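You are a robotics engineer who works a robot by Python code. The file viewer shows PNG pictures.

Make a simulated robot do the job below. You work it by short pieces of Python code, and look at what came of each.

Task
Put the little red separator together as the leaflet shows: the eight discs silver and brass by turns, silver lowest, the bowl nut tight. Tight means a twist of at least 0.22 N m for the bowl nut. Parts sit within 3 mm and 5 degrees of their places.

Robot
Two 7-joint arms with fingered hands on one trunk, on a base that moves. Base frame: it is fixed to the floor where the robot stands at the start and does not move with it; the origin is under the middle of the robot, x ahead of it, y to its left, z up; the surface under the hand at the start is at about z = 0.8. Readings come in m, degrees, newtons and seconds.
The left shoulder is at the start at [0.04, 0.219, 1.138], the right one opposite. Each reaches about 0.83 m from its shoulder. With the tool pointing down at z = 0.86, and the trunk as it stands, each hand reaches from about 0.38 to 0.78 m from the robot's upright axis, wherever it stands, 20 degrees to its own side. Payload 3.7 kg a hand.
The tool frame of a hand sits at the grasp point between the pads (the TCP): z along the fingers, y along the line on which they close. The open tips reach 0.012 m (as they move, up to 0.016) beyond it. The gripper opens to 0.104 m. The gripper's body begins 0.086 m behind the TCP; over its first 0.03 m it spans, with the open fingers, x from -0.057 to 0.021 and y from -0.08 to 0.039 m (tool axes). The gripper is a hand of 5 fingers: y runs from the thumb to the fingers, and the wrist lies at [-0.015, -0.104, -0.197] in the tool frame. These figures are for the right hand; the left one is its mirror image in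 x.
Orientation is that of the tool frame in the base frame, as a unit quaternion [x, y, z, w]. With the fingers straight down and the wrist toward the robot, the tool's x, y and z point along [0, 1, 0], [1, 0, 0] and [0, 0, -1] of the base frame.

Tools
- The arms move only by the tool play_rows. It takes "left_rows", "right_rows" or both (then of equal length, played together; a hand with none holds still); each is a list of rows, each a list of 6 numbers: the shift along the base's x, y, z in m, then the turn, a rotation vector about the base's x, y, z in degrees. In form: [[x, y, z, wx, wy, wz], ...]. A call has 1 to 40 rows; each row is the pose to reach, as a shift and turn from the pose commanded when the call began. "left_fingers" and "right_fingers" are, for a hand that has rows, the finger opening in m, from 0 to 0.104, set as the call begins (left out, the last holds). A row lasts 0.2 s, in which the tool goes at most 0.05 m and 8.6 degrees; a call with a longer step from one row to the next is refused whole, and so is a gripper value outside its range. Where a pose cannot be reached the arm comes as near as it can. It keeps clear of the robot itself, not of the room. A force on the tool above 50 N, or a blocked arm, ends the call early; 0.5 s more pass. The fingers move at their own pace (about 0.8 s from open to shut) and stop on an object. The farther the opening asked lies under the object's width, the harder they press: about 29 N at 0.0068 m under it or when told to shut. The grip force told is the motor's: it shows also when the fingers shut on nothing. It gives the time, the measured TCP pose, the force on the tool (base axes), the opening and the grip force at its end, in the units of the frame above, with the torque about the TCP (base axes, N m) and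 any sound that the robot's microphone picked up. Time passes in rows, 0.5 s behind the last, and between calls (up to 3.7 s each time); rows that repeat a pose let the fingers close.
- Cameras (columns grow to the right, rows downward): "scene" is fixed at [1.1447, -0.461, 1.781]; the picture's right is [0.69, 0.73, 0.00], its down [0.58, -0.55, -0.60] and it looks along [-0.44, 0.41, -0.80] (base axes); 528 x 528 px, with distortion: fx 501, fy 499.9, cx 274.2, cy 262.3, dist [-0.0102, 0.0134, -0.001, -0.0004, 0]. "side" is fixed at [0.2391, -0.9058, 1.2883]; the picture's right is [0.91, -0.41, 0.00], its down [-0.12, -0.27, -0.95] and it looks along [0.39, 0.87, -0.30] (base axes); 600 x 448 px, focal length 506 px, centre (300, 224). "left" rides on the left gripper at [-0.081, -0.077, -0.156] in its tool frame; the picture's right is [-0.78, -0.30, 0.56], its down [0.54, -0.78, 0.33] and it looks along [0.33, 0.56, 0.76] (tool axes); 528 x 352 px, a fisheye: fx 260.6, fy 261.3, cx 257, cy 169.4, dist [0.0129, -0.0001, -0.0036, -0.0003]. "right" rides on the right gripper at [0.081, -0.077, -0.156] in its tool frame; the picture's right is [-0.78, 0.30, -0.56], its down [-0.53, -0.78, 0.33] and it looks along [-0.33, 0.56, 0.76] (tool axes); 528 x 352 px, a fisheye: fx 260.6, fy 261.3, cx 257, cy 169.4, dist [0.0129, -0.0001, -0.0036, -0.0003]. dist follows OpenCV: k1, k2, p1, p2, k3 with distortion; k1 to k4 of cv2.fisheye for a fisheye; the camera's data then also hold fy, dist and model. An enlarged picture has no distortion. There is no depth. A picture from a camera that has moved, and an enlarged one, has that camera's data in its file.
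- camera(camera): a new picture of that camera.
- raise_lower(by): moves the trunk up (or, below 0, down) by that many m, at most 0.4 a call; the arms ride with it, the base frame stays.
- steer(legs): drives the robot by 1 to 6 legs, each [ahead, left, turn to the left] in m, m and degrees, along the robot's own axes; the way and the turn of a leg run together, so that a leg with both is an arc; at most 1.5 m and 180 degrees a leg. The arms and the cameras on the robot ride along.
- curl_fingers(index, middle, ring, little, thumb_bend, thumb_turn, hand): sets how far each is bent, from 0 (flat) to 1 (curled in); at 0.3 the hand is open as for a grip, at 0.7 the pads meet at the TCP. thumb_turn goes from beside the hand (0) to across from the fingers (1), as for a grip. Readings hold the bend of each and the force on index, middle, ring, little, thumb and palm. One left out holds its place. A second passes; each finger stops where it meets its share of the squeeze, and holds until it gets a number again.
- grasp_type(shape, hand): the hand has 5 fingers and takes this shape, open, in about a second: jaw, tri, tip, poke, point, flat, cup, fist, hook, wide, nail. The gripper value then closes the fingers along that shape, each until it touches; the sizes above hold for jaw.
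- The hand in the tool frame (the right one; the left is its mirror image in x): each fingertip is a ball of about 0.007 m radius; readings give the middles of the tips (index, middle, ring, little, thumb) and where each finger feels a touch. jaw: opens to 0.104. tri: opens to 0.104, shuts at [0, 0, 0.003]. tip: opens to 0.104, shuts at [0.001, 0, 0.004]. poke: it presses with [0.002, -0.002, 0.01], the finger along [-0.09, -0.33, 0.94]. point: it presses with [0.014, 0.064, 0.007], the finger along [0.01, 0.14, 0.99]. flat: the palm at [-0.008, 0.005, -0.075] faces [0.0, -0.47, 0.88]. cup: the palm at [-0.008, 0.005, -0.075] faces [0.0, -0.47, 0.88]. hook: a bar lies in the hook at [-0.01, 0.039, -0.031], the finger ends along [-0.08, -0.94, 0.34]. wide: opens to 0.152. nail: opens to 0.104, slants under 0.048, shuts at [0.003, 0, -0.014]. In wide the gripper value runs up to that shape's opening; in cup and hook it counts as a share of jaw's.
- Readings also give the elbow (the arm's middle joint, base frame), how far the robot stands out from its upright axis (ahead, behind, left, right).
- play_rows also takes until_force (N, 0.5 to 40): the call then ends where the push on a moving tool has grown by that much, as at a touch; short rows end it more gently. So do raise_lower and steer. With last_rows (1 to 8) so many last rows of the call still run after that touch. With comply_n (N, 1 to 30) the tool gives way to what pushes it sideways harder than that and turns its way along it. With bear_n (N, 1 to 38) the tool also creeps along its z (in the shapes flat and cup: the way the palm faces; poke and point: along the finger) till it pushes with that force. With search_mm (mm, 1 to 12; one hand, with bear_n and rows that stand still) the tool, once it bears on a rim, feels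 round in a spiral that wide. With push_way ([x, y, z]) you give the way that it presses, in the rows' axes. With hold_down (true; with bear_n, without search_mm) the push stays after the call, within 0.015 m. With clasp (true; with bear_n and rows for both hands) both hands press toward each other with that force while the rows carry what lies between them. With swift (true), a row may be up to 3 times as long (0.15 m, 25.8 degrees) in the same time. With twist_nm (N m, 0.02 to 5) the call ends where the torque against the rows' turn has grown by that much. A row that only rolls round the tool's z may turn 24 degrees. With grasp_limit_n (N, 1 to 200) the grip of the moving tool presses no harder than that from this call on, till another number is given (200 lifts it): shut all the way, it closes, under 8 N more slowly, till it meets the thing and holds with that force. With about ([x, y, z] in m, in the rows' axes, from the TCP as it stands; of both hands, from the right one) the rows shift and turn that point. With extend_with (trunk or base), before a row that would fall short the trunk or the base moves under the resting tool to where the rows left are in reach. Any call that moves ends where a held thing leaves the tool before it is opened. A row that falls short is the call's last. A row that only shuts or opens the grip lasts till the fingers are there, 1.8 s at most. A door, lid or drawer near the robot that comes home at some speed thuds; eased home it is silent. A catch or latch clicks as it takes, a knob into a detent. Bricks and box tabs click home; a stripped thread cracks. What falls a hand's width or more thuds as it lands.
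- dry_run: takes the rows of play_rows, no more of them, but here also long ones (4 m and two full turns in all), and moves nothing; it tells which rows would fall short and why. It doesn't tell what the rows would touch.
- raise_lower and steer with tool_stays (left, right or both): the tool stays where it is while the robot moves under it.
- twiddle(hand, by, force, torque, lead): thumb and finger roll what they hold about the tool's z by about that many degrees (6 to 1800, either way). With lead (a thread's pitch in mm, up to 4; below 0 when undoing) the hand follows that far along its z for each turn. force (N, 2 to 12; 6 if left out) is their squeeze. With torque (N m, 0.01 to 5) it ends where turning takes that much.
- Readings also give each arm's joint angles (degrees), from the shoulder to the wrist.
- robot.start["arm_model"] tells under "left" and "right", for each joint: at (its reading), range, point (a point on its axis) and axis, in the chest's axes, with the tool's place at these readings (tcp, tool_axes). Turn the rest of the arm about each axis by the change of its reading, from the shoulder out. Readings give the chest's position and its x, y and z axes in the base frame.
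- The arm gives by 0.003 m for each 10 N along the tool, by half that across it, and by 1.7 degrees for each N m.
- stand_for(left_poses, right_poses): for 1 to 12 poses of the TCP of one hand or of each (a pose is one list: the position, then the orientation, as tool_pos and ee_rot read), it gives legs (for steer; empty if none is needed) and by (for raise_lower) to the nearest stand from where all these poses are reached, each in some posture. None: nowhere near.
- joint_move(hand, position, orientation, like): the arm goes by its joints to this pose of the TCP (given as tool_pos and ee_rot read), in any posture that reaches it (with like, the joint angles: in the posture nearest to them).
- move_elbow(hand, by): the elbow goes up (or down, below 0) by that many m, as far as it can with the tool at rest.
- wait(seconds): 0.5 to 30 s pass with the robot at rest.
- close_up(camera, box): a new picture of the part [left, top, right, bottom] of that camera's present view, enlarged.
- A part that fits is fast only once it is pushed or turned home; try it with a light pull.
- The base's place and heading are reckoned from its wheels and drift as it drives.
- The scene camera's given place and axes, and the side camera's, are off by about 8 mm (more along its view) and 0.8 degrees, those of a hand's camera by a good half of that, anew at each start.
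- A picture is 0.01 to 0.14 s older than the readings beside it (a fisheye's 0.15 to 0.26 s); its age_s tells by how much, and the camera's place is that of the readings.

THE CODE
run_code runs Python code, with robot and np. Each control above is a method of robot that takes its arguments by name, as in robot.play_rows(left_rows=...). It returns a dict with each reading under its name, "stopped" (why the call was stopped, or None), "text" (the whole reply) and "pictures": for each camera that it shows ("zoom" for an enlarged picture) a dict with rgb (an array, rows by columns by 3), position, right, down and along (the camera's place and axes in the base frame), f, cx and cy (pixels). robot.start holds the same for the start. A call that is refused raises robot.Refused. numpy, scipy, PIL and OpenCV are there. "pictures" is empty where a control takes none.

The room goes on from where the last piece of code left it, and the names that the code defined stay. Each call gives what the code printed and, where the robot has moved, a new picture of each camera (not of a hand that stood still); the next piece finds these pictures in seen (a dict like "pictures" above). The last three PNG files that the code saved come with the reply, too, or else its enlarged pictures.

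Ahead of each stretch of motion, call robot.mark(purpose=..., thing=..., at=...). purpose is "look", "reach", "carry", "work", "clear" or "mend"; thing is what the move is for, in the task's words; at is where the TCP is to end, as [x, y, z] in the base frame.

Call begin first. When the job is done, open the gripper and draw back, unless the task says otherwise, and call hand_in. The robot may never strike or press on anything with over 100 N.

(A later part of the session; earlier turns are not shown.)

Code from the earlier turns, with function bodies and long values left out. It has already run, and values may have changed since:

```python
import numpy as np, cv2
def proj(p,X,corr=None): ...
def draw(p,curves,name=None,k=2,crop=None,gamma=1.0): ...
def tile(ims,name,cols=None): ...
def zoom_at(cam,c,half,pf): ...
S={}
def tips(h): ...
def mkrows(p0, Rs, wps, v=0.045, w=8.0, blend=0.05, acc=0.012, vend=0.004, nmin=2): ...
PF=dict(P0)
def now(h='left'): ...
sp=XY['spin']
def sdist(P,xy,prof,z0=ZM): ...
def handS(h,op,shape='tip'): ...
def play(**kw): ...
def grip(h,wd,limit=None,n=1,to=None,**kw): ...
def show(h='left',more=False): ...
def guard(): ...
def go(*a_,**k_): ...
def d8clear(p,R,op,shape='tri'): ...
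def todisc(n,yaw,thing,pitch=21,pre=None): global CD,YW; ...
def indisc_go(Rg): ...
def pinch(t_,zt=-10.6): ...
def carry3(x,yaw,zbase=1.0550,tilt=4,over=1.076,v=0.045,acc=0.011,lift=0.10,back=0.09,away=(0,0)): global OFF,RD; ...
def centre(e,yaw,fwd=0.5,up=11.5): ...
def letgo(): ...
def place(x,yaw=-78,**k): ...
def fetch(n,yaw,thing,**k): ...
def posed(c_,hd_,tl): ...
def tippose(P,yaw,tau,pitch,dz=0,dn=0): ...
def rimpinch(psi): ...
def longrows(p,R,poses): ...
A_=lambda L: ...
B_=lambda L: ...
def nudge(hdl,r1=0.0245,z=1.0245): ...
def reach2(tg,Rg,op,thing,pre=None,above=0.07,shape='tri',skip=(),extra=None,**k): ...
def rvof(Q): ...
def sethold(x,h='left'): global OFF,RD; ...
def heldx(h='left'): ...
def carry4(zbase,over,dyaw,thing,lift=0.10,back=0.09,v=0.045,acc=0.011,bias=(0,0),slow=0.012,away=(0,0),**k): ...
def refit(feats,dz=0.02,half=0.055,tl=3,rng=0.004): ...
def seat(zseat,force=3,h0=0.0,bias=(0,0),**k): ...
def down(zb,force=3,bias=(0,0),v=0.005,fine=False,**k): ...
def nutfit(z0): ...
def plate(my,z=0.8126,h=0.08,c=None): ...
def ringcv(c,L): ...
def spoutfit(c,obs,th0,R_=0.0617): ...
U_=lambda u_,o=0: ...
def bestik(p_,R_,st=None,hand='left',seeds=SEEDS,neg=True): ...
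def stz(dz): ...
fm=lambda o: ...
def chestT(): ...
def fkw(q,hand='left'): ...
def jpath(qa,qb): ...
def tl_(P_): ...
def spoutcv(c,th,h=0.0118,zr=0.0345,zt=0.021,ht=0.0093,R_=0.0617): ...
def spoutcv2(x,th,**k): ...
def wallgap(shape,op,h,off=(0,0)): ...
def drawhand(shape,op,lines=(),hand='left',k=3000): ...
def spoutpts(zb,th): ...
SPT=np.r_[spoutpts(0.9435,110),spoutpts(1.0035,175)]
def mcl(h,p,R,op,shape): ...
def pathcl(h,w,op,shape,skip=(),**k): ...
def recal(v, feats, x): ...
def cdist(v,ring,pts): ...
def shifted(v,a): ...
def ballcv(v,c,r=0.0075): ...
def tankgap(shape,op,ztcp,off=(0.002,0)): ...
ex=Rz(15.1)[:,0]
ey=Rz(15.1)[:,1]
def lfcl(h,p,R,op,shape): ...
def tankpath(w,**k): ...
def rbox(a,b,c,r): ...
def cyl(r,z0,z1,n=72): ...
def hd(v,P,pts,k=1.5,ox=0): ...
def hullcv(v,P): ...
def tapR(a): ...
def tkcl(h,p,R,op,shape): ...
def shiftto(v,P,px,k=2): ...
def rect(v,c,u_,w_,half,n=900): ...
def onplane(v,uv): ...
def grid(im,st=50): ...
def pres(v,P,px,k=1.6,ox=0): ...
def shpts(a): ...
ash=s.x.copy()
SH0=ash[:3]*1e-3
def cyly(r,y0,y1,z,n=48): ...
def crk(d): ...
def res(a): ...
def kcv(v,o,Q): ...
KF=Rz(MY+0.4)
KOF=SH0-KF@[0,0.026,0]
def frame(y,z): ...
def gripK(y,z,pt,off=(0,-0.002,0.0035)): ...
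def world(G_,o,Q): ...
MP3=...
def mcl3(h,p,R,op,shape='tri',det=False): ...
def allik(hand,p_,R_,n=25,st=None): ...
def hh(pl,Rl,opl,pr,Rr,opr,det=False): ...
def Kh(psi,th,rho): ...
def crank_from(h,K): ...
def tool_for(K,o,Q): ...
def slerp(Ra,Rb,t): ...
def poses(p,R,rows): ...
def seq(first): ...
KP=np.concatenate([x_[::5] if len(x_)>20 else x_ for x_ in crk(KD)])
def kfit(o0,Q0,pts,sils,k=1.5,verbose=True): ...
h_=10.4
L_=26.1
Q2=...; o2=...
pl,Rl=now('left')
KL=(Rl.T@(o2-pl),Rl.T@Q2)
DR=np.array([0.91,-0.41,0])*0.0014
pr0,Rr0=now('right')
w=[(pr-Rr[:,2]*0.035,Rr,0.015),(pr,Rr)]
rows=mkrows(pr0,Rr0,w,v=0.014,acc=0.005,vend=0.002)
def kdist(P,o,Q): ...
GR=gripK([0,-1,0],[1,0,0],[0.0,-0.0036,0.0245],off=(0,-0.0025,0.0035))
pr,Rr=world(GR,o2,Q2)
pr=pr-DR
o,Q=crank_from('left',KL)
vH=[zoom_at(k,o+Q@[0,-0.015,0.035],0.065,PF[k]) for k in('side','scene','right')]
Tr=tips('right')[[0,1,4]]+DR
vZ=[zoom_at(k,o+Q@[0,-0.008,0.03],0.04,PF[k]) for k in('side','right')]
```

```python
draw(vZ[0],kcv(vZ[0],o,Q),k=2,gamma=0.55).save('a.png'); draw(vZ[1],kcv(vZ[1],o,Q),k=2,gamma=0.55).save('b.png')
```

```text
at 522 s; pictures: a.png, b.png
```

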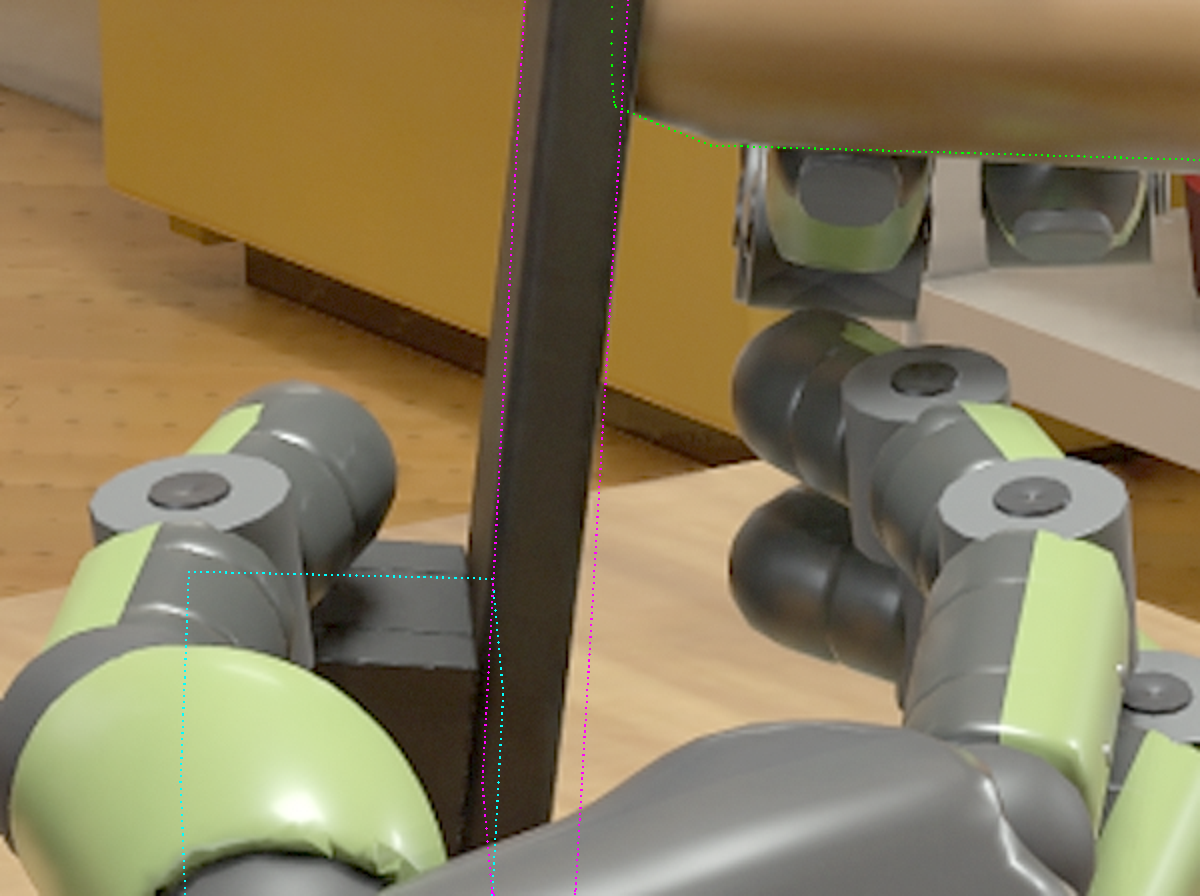

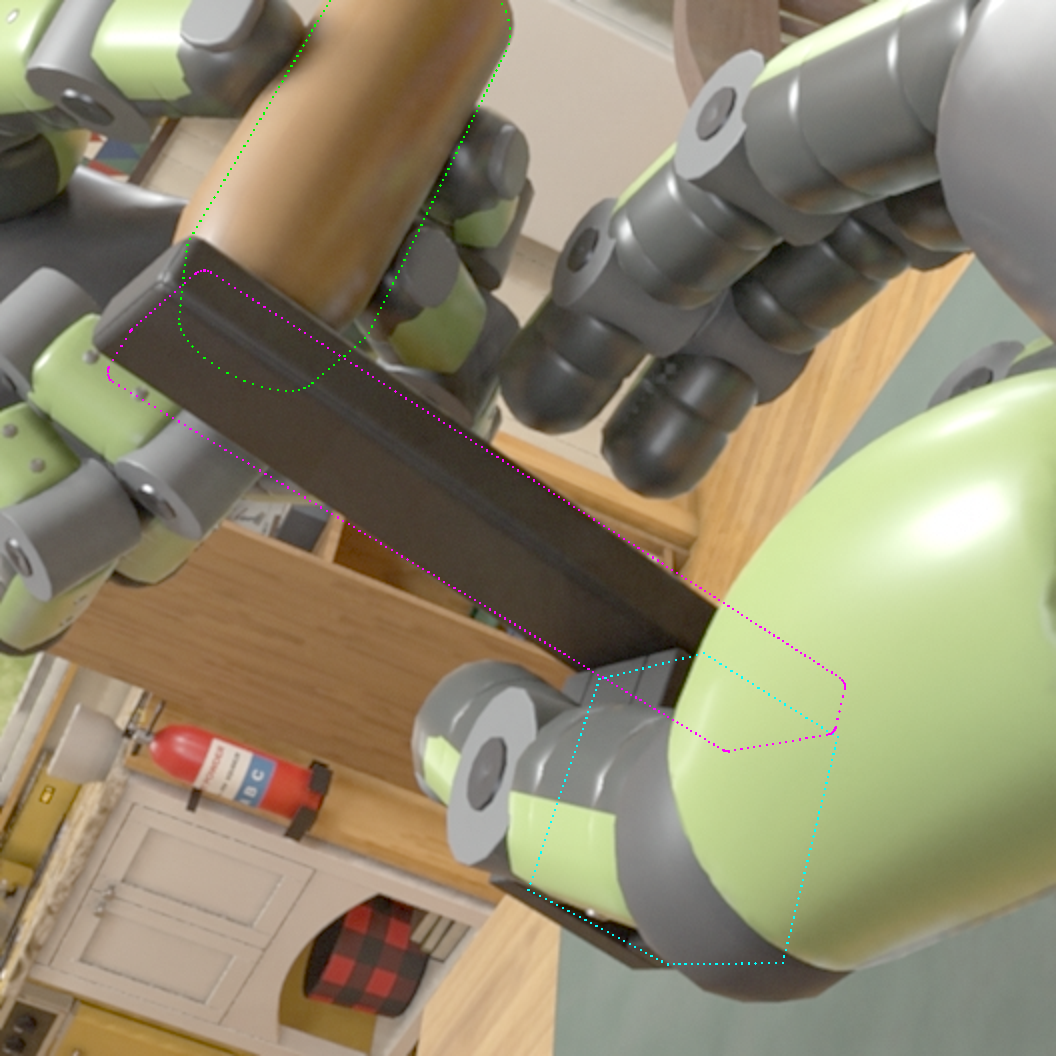

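```python
robot.mark(purpose='reach',thing='crank',at=pr.tolist())
grip('right',0.0,limit=20,n=7,to=now('right')[0]+Q@[0.0,0.0012,-0.0008])
now('left'); show('left'); print(S['right_fingertips'])
vZ=[zoom_at(k,o+Q@[0,-0.008,0.035],0.055,PF[k]) for k in('side','right')]
tile([draw(v,kcv(v,o,Q),k=1.6,gamma=0.55) for v in vZ],'a.png')
```

```text
t 523.9 stop None right pos [ 0.5291 -0.0073  1.0248] F [-0.5, 0.0, 0.5] Fmean [0.08, -0.34, 0.2] M [0.01, -0.05, -0.01] w 0.0037 g 20.4 ff [8.8, 9.4, 0.0, 0.1, 18.2, 0.0] q [34, 27, -70, 108, -70, -12, -150] touch [[0.0088, 0.002, 0.0024], [-0.0111, 0.0003, 0.0032], None, None, [-0.0004, -0.0069, 0.0028]]
  tips [0.0077, 0.006, 0.0026] [-0.0113, 0.0045, 0.0041] [0.0002, -0.0124, 0.003]
t 523.9 stop None left pos [ 0.568  -0.0179  1.0686] F [0.7, 0.4, -2.3] Fmean [-0.06, 0.39, -1.52] M [0.01, -0.05, 0.03] w 0.0147 g 18.3 ff [9.5, 6.9, 0.0, 0.0, 14.0, 0.0] q [92, 58, -89, 103, 123, -72, 134] touch [[-0.008, 0.009, 0.0056], [0.0096, 0.0086, 0.004], None, None, [0.0001, -0.012, 0.0033]]
[[0.0077, 0.006, 0.0026], [-0.0113, 0.0045, 0.0041], [-0.0248, -0.0072, -0.0583], [-0.0366, -0.008, -0.0642], [0.0002, -0.0124, 0.003]]
at 524 s; pictures: scene, right, side, a.png
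```

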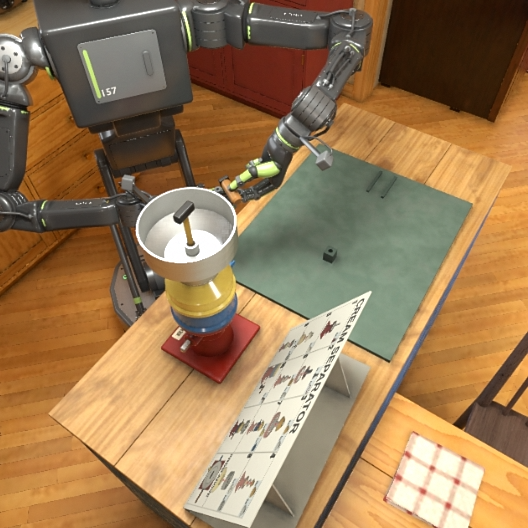

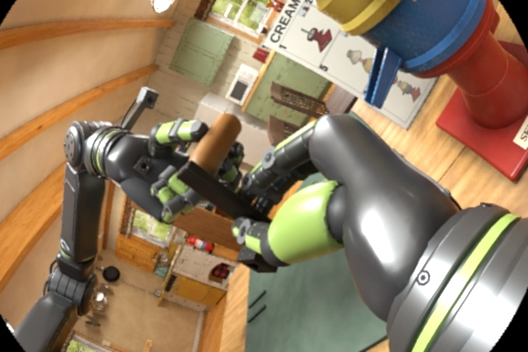

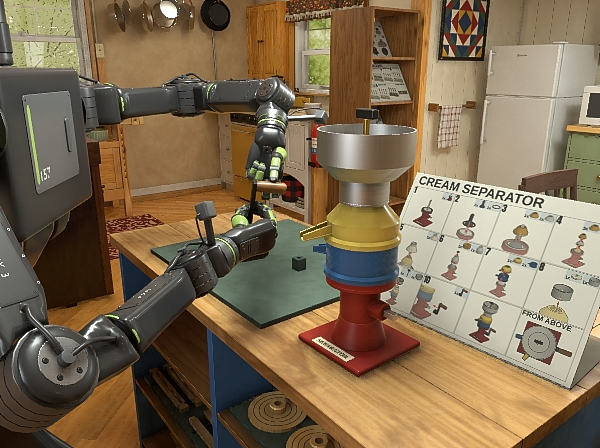

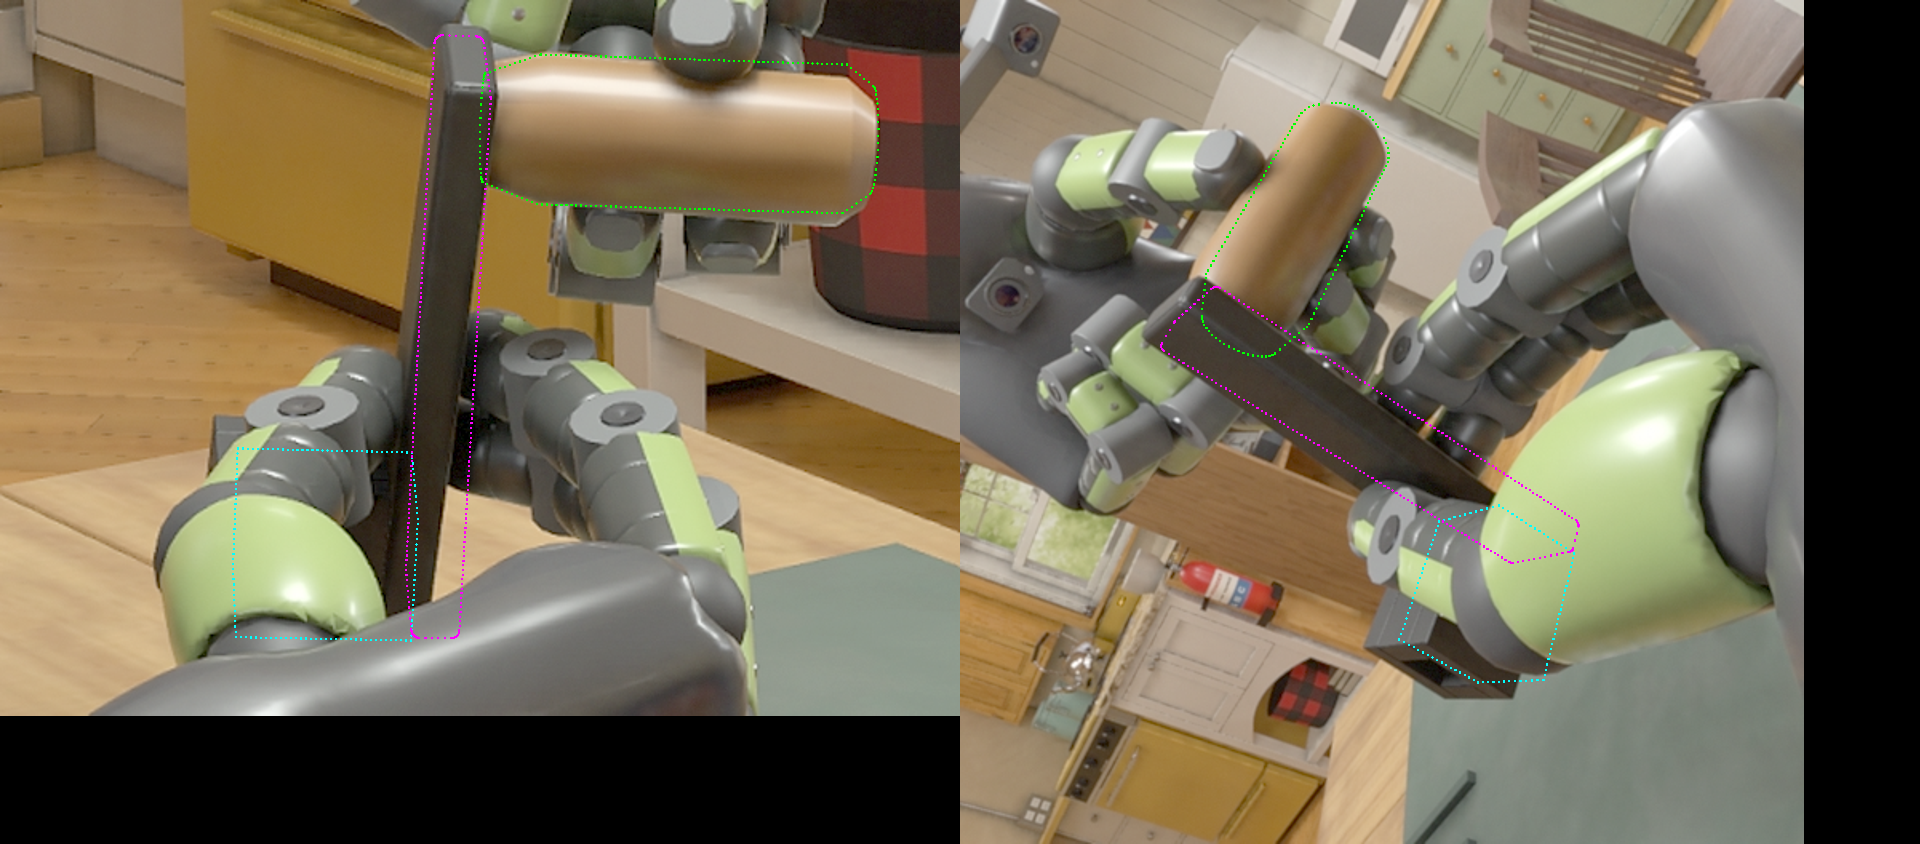

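```python
def moved(v,d): w=dict(v); w['position']=np.array(v['position'])+d; return w
vR=moved(vZ[1],DR); print(np.abs(proj(vR,o[None])-proj(vZ[1],o[None])))
o3,Q3=kfit(o,Q,[(vZ[0],0,[(h_,L_,h_)],[(214,416)]),(vR,960,[(h_,L_,h_),(-h_,L_,h_),(-h_,L_,-h_)],[(1366,646),(1445,697),(1514,695)])],
 [(vZ[0],0,'hdl',[(560,55),(840,76),(560,203),(840,226),(878,150)]),(vZ[0],0,'arm',[(428,110),(402,330),(488,190),(432,590),(460,26)]),
  (vR,960,'arm',[(1170,305),(1250,407),(1330,462),(1260,320),(1450,465)]),(vR,960,'hdl',[(1335,103),(1387,150),(1240,205),(1345,235)])],k=1.6)
Tr=tips('right')[[0,1,4]]+DR; print(((Tr-o3)@Q3*1e3).round(1))
pr1,Rr1=now('right'); KR=(Rr1.T@(o3-DR-pr1),Rr1.T@Q3); print(KR[0].round(4),KR[1].round(3))
tile([draw(v,kcv(v,o3,Q3),k=1.6,gamma=0.55) for v in (vZ[0],vR)],'a.png')
```

```text
[[1.16945781 4.01091167]]
[-3.52  1.81  3.41  4.86  1.48 -0.05] [  0.7   0.3   1.9   4.6  -6.6 -27.6  -0.3   6.1  -0.2   0.2  -1.7   1.6
   1.6  -1.4  -0.7   5.9   0.6   1.7   2.4  -2.9  -4.1  -1.8  -1.1  -0.9
  -4.1   1.6  -4.8]
[[  1.  -11.2  29.5]
 [  1.  -10.6  10.4]
 [  0.7   6.9  21.2]]
[-0.0213 -0.0066  0.0039] [[ 0.076  0.048  0.996]
 [ 0.01  -0.999  0.047]
 [ 0.997  0.006 -0.076]]
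at 524 s; pictures: a.png
```

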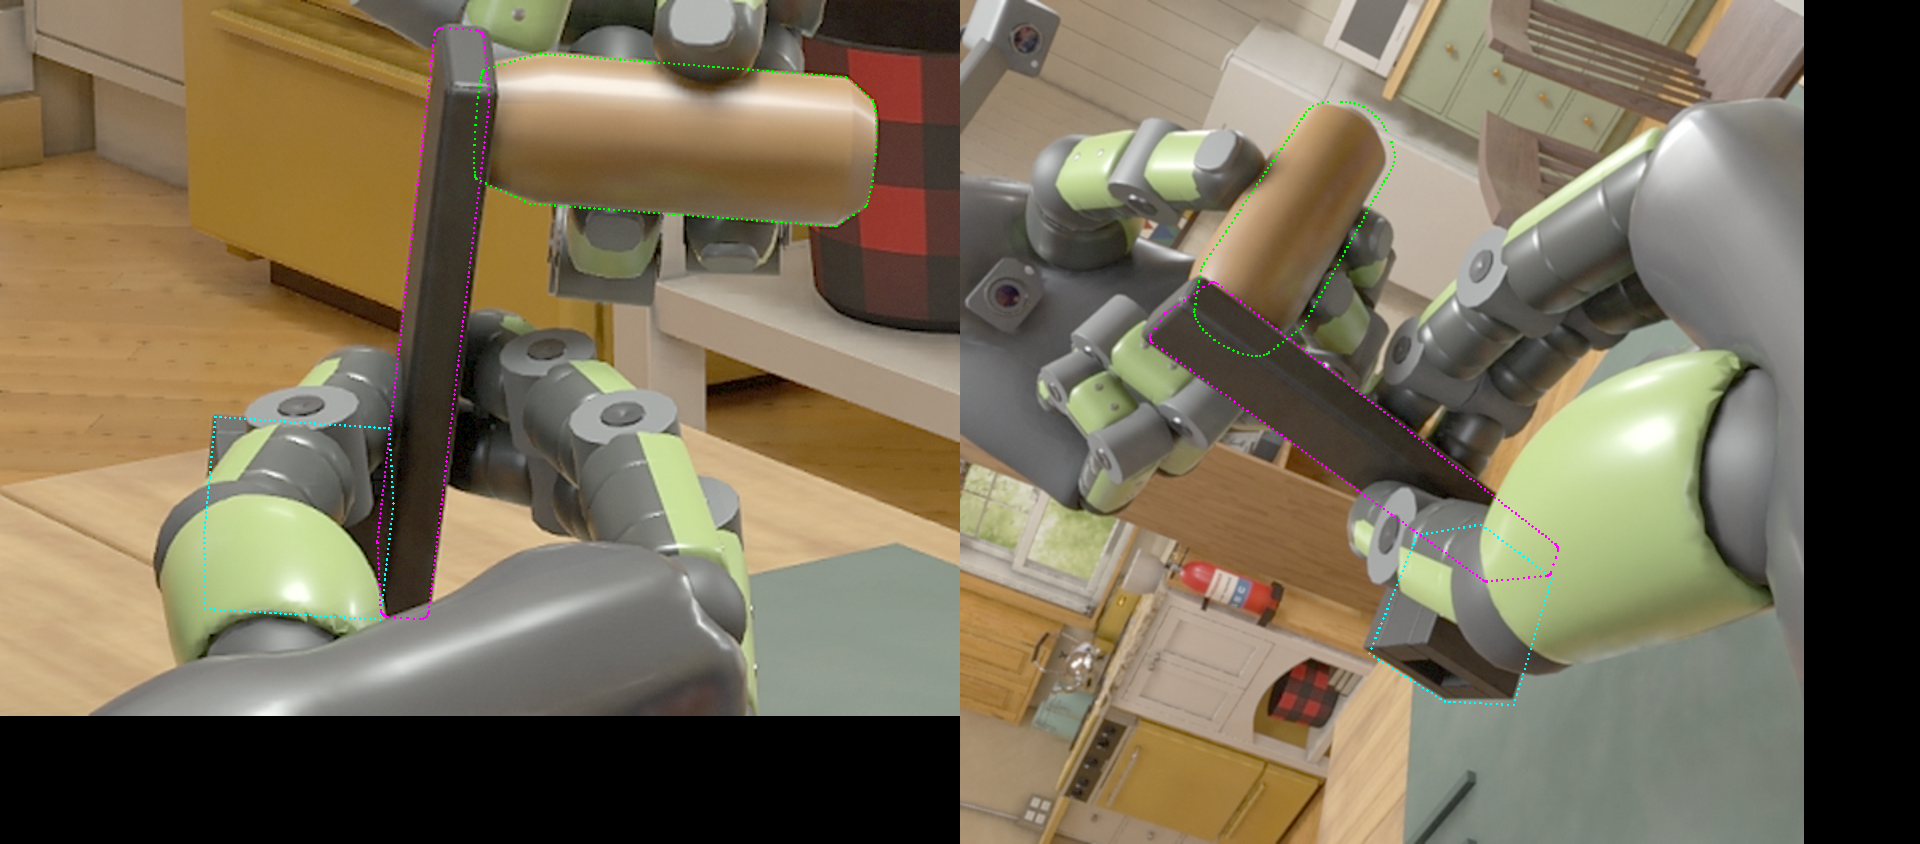

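```python
KR=(Rr1.T@(o3-DR-pr1),Rr1.T@Q3)
pl0,Rl0=now('left'); pr0,Rr0=now('right')
pI,RI=tool_for(KR,KOF-ey*0.035-DR,KF); pF,RF=tool_for(KR,KOF-DR,KF); print(pI.round(4),mcl3('right',pF+DR,RF,0.004,det=True))
wL=[(pl0-Rl0[:,2]*0.06,Rl0,0.04),(pl0-Rl0[:,2]*0.10+[-0.03,0.10,0.02],Rl0)]
wR=[(np.array([0.495,-0.10,0.975]),slerp(Rr0,RI,0.25),0.06),(np.array([0.53,-0.30,0.925]),slerp(Rr0,RI,0.8),0.10),(pI-ey*0.015-ex*0.035,RI,0.03),(pI,RI)]
rowsL=[list(map(float,r_)) for r_ in mkrows(pl0,Rl0,wL,acc=0.008,v=0.03,vend=0.003)]
rowsR=[list(map(float,r_)) for r_ in mkrows(pr0,Rr0,wR,acc=0.008,v=0.032,w=6,vend=0.002)]
rowsR=[[0.]*6]*2+rowsR; n=len(rowsR); rowsL=rowsL+[rowsL[-1]]*(n-len(rowsL)); print(n)
chk=[]
for (a,A),(b,B) in zip(poses(pl0,Rl0,rowsL),poses(pr0,Rr0,rowsR)):
    oo,QQ=b+DR+B@KR[0],B@KR[1]; P=KP@QQ.T+oo; o_=handS('left',0.033,'tri')
    chk.append((hh(a,A,0.033,b,B,0.004),round((kdist(o_[:,:3]@A.T+a,oo,QQ)-o_[:,3]).min()*1e3),int(min(mcl3('right',b,B,0.004)[0])),round(min(sdist(P,sp,MP3,0.8117).min(),np.linalg.norm(P[:,None]-SPT[None],axis=2).min())*1e3)))
print(chk)
r=robot.dry_run(left_rows=rowsL,right_rows=rowsR+[] ); print(r['text'][:300])
print(robot.dry_run(right_rows=longrows(pr0,Rr0,[(w_[0],w_[1]) for w_ in wR]+[(pF,RF),(pF-ex*0.08,RF)]))['text'][:300])
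```

```text
[ 0.6967 -0.3172  0.9101] ([16.0, 40.0, 14.0, 37.0], [[-0.0, -16.0, -20.0], [81.0, -77.0, -156.0], [-0.0, -12.0, -9.0], [-15.0, -104.0, -197.0]])
23
[(15, 6, 69, 112), (23, 15, 69, 112), (45, 38, 66, 108), (82, 77, 58, 100), (128, 123, 51, 87), (180, 174, 52, 67), (232, 226, 60, 39), (279, 273, 63, 13), (320, 313, 62, 3), (356, 348, 62, 17), (387, 377, 61, 33), (415, 405, 57, 46), (441, 430, 53, 65), (462, 451, 50, 78), (480, 469, 47, 71), (479, 483, 44, 62), (472, 495, 42, 54), (465, 508, 39, 52), (458, 515, 38, 53), (449, 515, 37, 51), (439, 512, 37, 48), (434, 509, 37, 46), (432, 508, 37, 46)]
every row is in reach
left fingertips at the last pose, as now bent (base frame): [[0.579, 0.168, 1.1], [0.564, 0.174, 1.104], [0.575, 0.235, 1.143], [0.566, 0.243, 1.147], [0.573, 0.162, 1.13]]
right fingertips at the last pose, as now bent (base frame): [[0.704, -0.322, 0.918], [0.704, -0.322, 0.8
every row is in reach
right fingertips at the last pose, as now bent (base frame): [[0.618, -0.309, 0.918], [0.617, -0.309, 0.899], [0.554, -0.315, 0.889], [0.547, -0.316, 0.878], [0.612, -0.292, 0.909]]
at 524 s; pictures: scene, side
```

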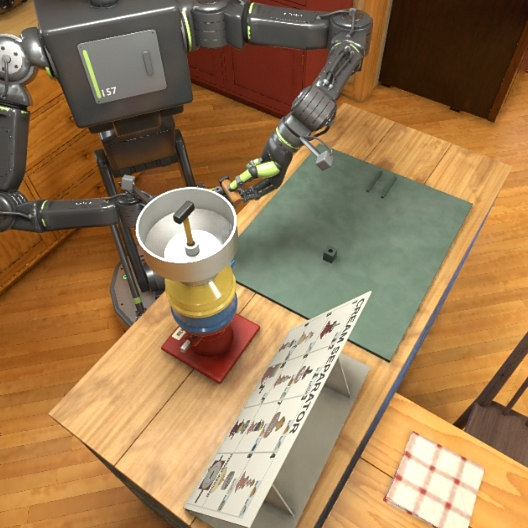

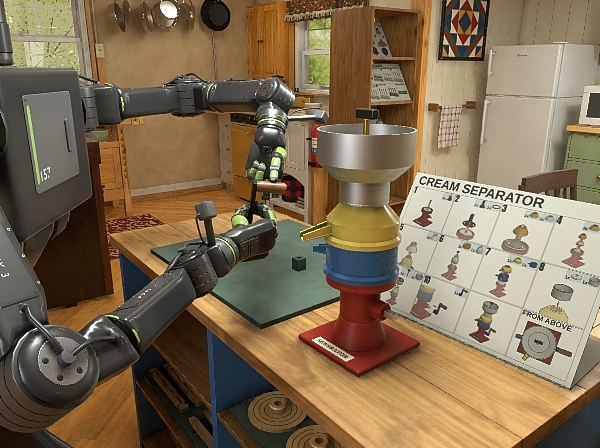

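```python
wR=[(np.array([0.475,-0.11,0.945]),slerp(Rr0,RI,0.35),0.07),(np.array([0.51,-0.30,0.915]),slerp(Rr0,RI,0.8),0.10),(pI-ey*0.015-ex*0.035,RI,0.03),(pI,RI)]
rowsL=[list(map(float,r_)) for r_ in mkrows(pl0,Rl0,wL,acc=0.008,v=0.03,vend=0.003)]
rowsR=[list(map(float,r_)) for r_ in mkrows(pr0,Rr0,wR,acc=0.008,v=0.034,w=6,vend=0.002)]
rowsR=[[0.]*6]*1+rowsR+rowsR[-1:]; n=len(rowsR); rowsL=rowsL+[rowsL[-1]]*(n-len(rowsL)); print(n)
chk=[]
for (a,A),(b,B) in zip(poses(pl0,Rl0,rowsL),poses(pr0,Rr0,rowsR)):
    oo,QQ=b+DR+B@KR[0],B@KR[1]; P=KP@QQ.T+oo; o_=handS('left',0.033,'tri')
    chk.append((round((kdist(o_[:,:3]@A.T+a,oo,QQ)-o_[:,3]).min()*1e3),int(min(mcl3('right',b,B,0.004)[0])),round(min(sdist(P,sp,MP3,0.8117).min(),np.linalg.norm(P[:,None]-SPT[None],axis=2).min())*1e3)))
print(chk)
r=robot.dry_run(left_rows=rowsL,right_rows=rowsR); print(r['text'][:300])
print(robot.dry_run(right_rows=longrows(pr0,Rr0,[(w_[0],w_[1]) for w_ in wR]+[(pF,RF),(pF-ex*0.08,RF)]))['text'][:300])
```

```text
23
[(6, 69, 112), (20, 66, 109), (50, 60, 100), (96, 57, 89), (148, 64, 72), (203, 65, 48), (256, 56, 32), (303, 49, 32), (346, 45, 38), (383, 44, 58), (414, 42, 66), (439, 40, 78), (459, 39, 91), (475, 38, 84), (487, 37, 71), (497, 37, 59), (509, 37, 54), (516, 37, 54), (515, 37, 51), (512, 37, 48), (509, 37, 46), (508, 37, 46), (508, 37, 46)]
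every row is in reach
left fingertips at the last pose, as now bent (base frame): [[0.579, 0.168, 1.1], [0.564, 0.174, 1.104], [0.575, 0.235, 1.143], [0.566, 0.243, 1.147], [0.573, 0.162, 1.13]]
right fingertips at the last pose, as now bent (base frame): [[0.704, -0.322, 0.918], [0.704, -0.322, 0.8
every row is in reach
right fingertips at the last pose, as now bent (base frame): [[0.618, -0.309, 0.918], [0.617, -0.309, 0.899], [0.554, -0.315, 0.889], [0.547, -0.316, 0.878], [0.612, -0.292, 0.909]]
at 524 s; pictures: scene, side
```

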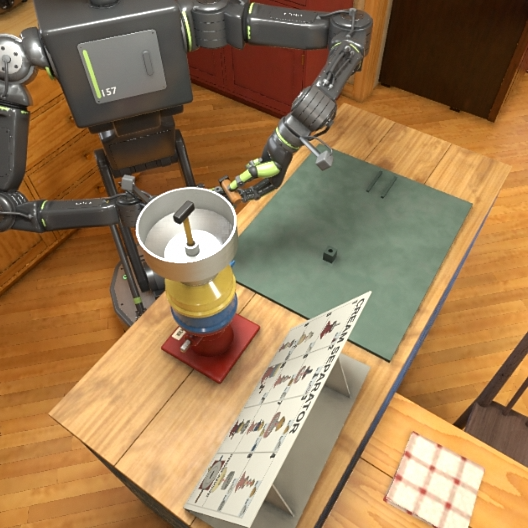

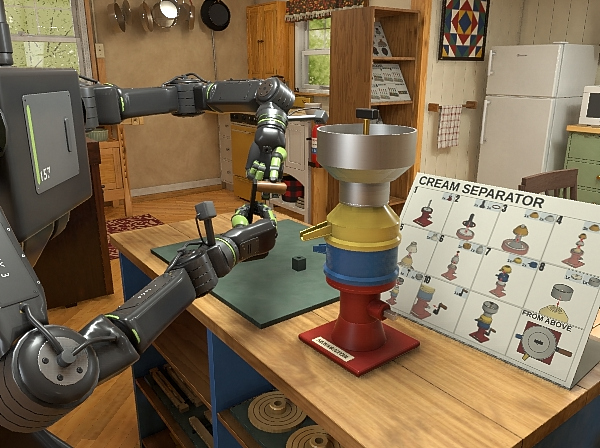

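```python
robot.mark(purpose='clear',thing='crank',at=pl0.tolist())
grip('left',0.034,limit=200,n=1)
now('right'); show('right'); print(S['right_fingertips'])
ff=S['right_finger forces']; assert ff[0]>4 and ff[1]>4 and ff[4]>10
robot.mark(purpose='carry',thing='crank',at=pI.tolist())
r=play(left_rows=rowsL,right_rows=rowsR); now('left'); now('right'); show('left'); show('right'); print(S['right_fingertips'],S['right_elbow'])
o,Q=crank_from('right',KR); o=o+DR
vH=[zoom_at(k,o+Q@[0,-0.005,0.033],0.062,PF[k]) for k in('side','scene','right')]
for v,n_ in zip(vH,'abc'): draw(v,kcv(v,o,Q),k=2,gamma=0.6).save(n_+'.png')
```

```text
t 525.4 stop None left pos [ 0.5678 -0.018   1.069 ] F [0.5, 1.0, 0.0] Fmean [-0.07, 0.06, -0.66] M [0.01, 0.02, 0.02] w 0.0337 g 0.0 ff [0.0, 0.1, 0.1, 0.0, 0.1, 0.1] q [92, 58, -89, 103, 123, -72, 134] 
  tips [-0.0094, 0.0241, 0.0041] [0.009, 0.0245, 0.004] [-0.0003, -0.0248, 0.003]
t 525.4 stop None right pos [ 0.5291 -0.0068  1.0246] F [0.1, -0.4, 0.3] Fmean [0.0, -0.05, 0.07] M [0.04, -0.02, 0.02] w 0.001 g 19.6 ff [11.3, 10.5, 0.0, 0.0, 21.5, 0.0] q [34, 27, -70, 108, -70, -12, -150] touch [[0.0107, 0.002, 0.0037], [-0.0101, 0.0001, 0.0034], None, None, [0.0005, -0.0072, 0.0036]]
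[[0.01, 0.0052, 0.0046], [-0.0106, 0.0039, 0.0042], [-0.0247, -0.0054, -0.065], [-0.0368, -0.0058, -0.07], [0.0015, -0.0123, 0.0025]]
t 530.1 stop None left pos [0.5738 0.1681 1.1162] F [0.6, -0.4, -1.1] Fmean None M [0.03, 0.01, -0.02] w 0.0337 g 0.0 ff [0.0, 0.1, 0.0, 0.1, 0.0, 0.0] q [95, 82, -84, 99, 130, -95, 117] 
t 530.1 stop None right pos [ 0.699  -0.3165  0.9116] F [0.0, -0.7, 0.1] Fmean None M [0.01, 0.06, 0.02] w 0.0013 g 20.2 ff [8.3, 12.1, 0.0, 0.0, 20.3, 0.0] q [40, 22, -64, 72, -54, -44, -169] touch [[0.009, 0.001, 0.0029], [-0.0092, -0.0001, 0.004], None, None, [-0.0015, -0.0067, 0.0026]]
[[0.0092, 0.006, 0.0034], [-0.0092, 0.0051, 0.0039], [-0.0248, -0.0044, -0.0661], [-0.0366, -0.0047, -0.0704], [-0.0013, -0.0123, 0.0025]] [0.2136, -0.3648, 0.9842]
at 530 s; pictures: scene, right, left, side, a.png, b.png, c.png
```

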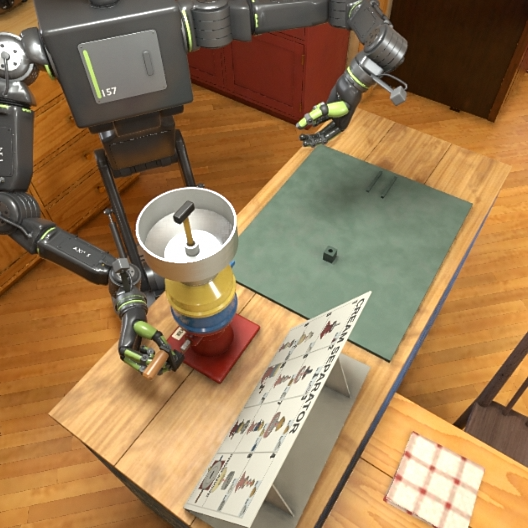

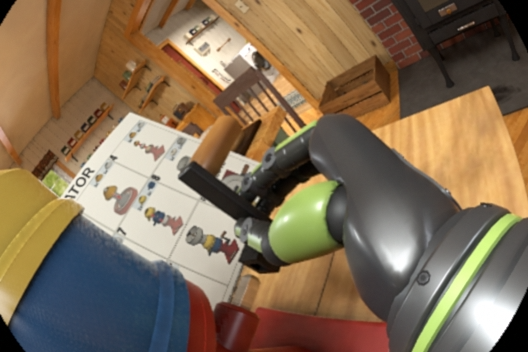

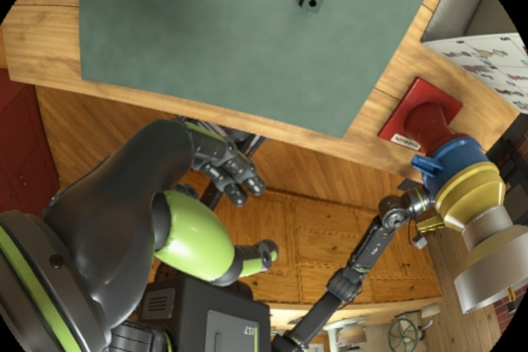

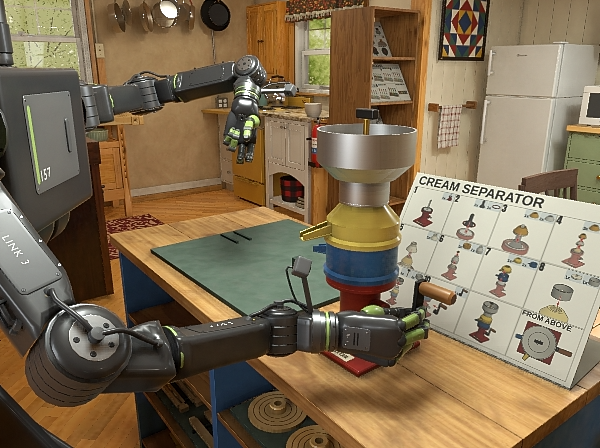

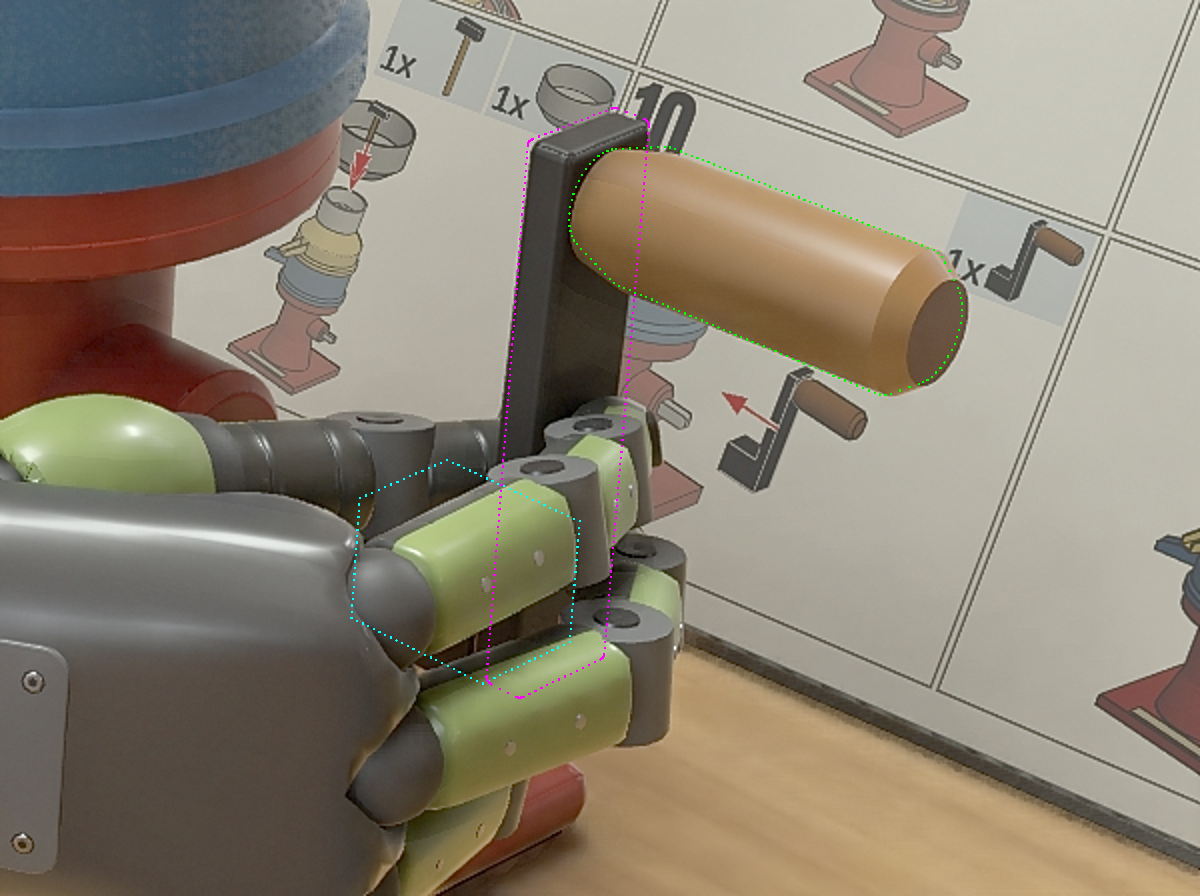

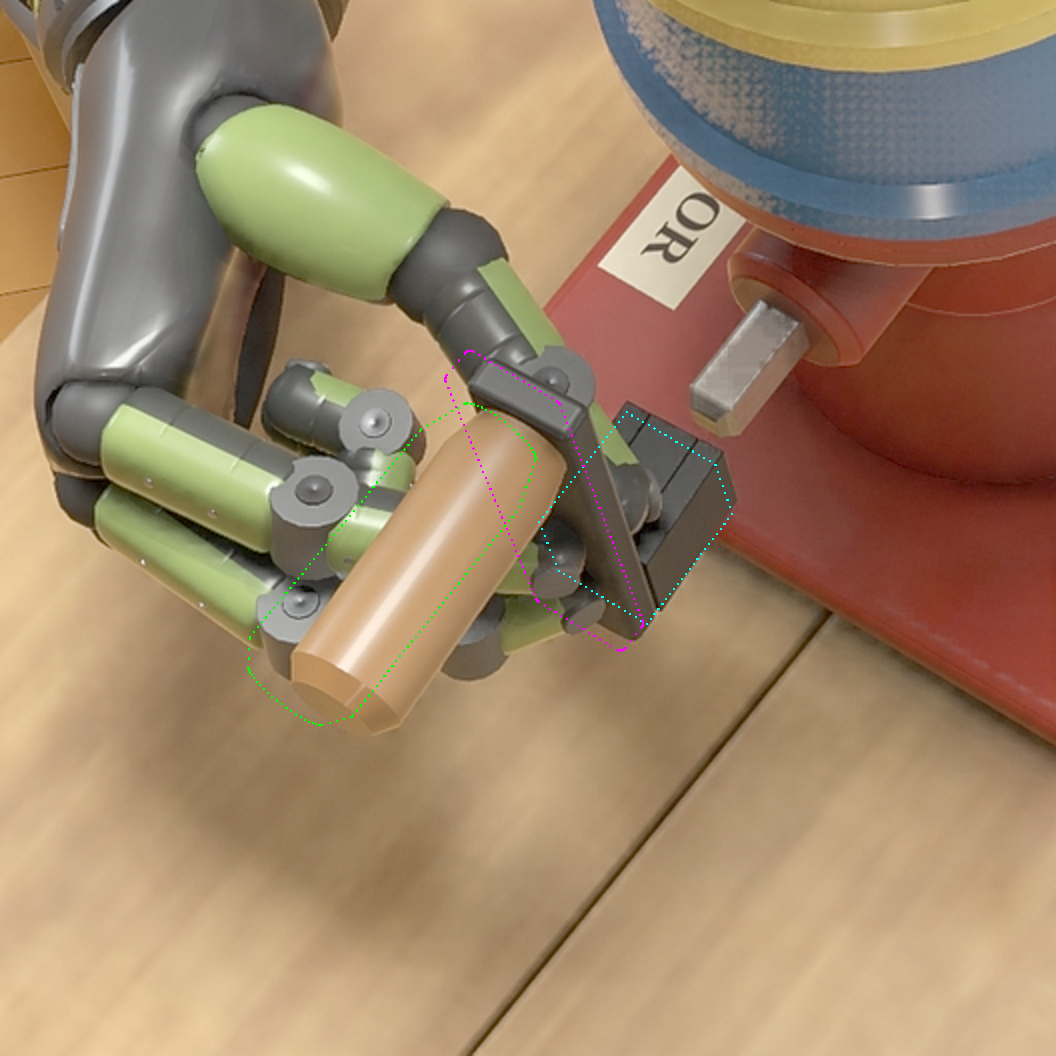

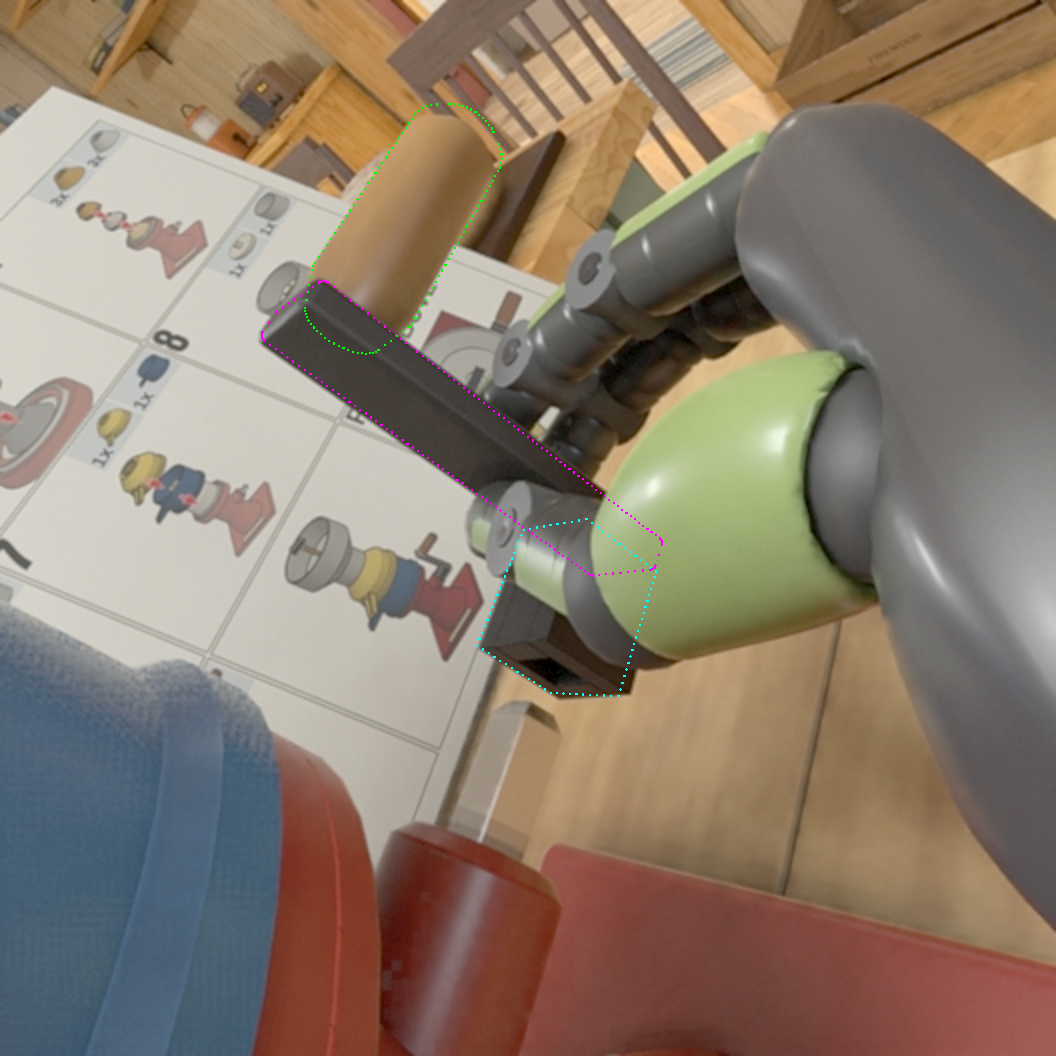

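```python
cc=SH0-ey*0.03
vF=[zoom_at(k,cc,0.03,PF[k]) for k in('scene','right')]
f=shpts(ash)
def shcv(f):
    E=[[f(-1,0,1),f(-1,1,1),f(-1,2,1),f(1,2,1),f(1,1,1),f(1,0,1)],[f(-1,0,-1),f(-1,1,-1),f(-1,2,-1),f(1,2,-1),f(1,1,-1),f(1,0,-1)],[f(-1,2,1),f(-1,2,-1)],[f(1,2,1),f(1,2,-1)]]
    return [np.concatenate([np.linspace(e[i],e[i+1],14) for i in range(len(e)-1)]) for e in E]
for v,n_ in zip(vF,'ab'): draw(v,shcv(f),k=2,gamma=0.5).save(n_+'.png')
```

```text
at 530 s; pictures: a.png, b.png
```

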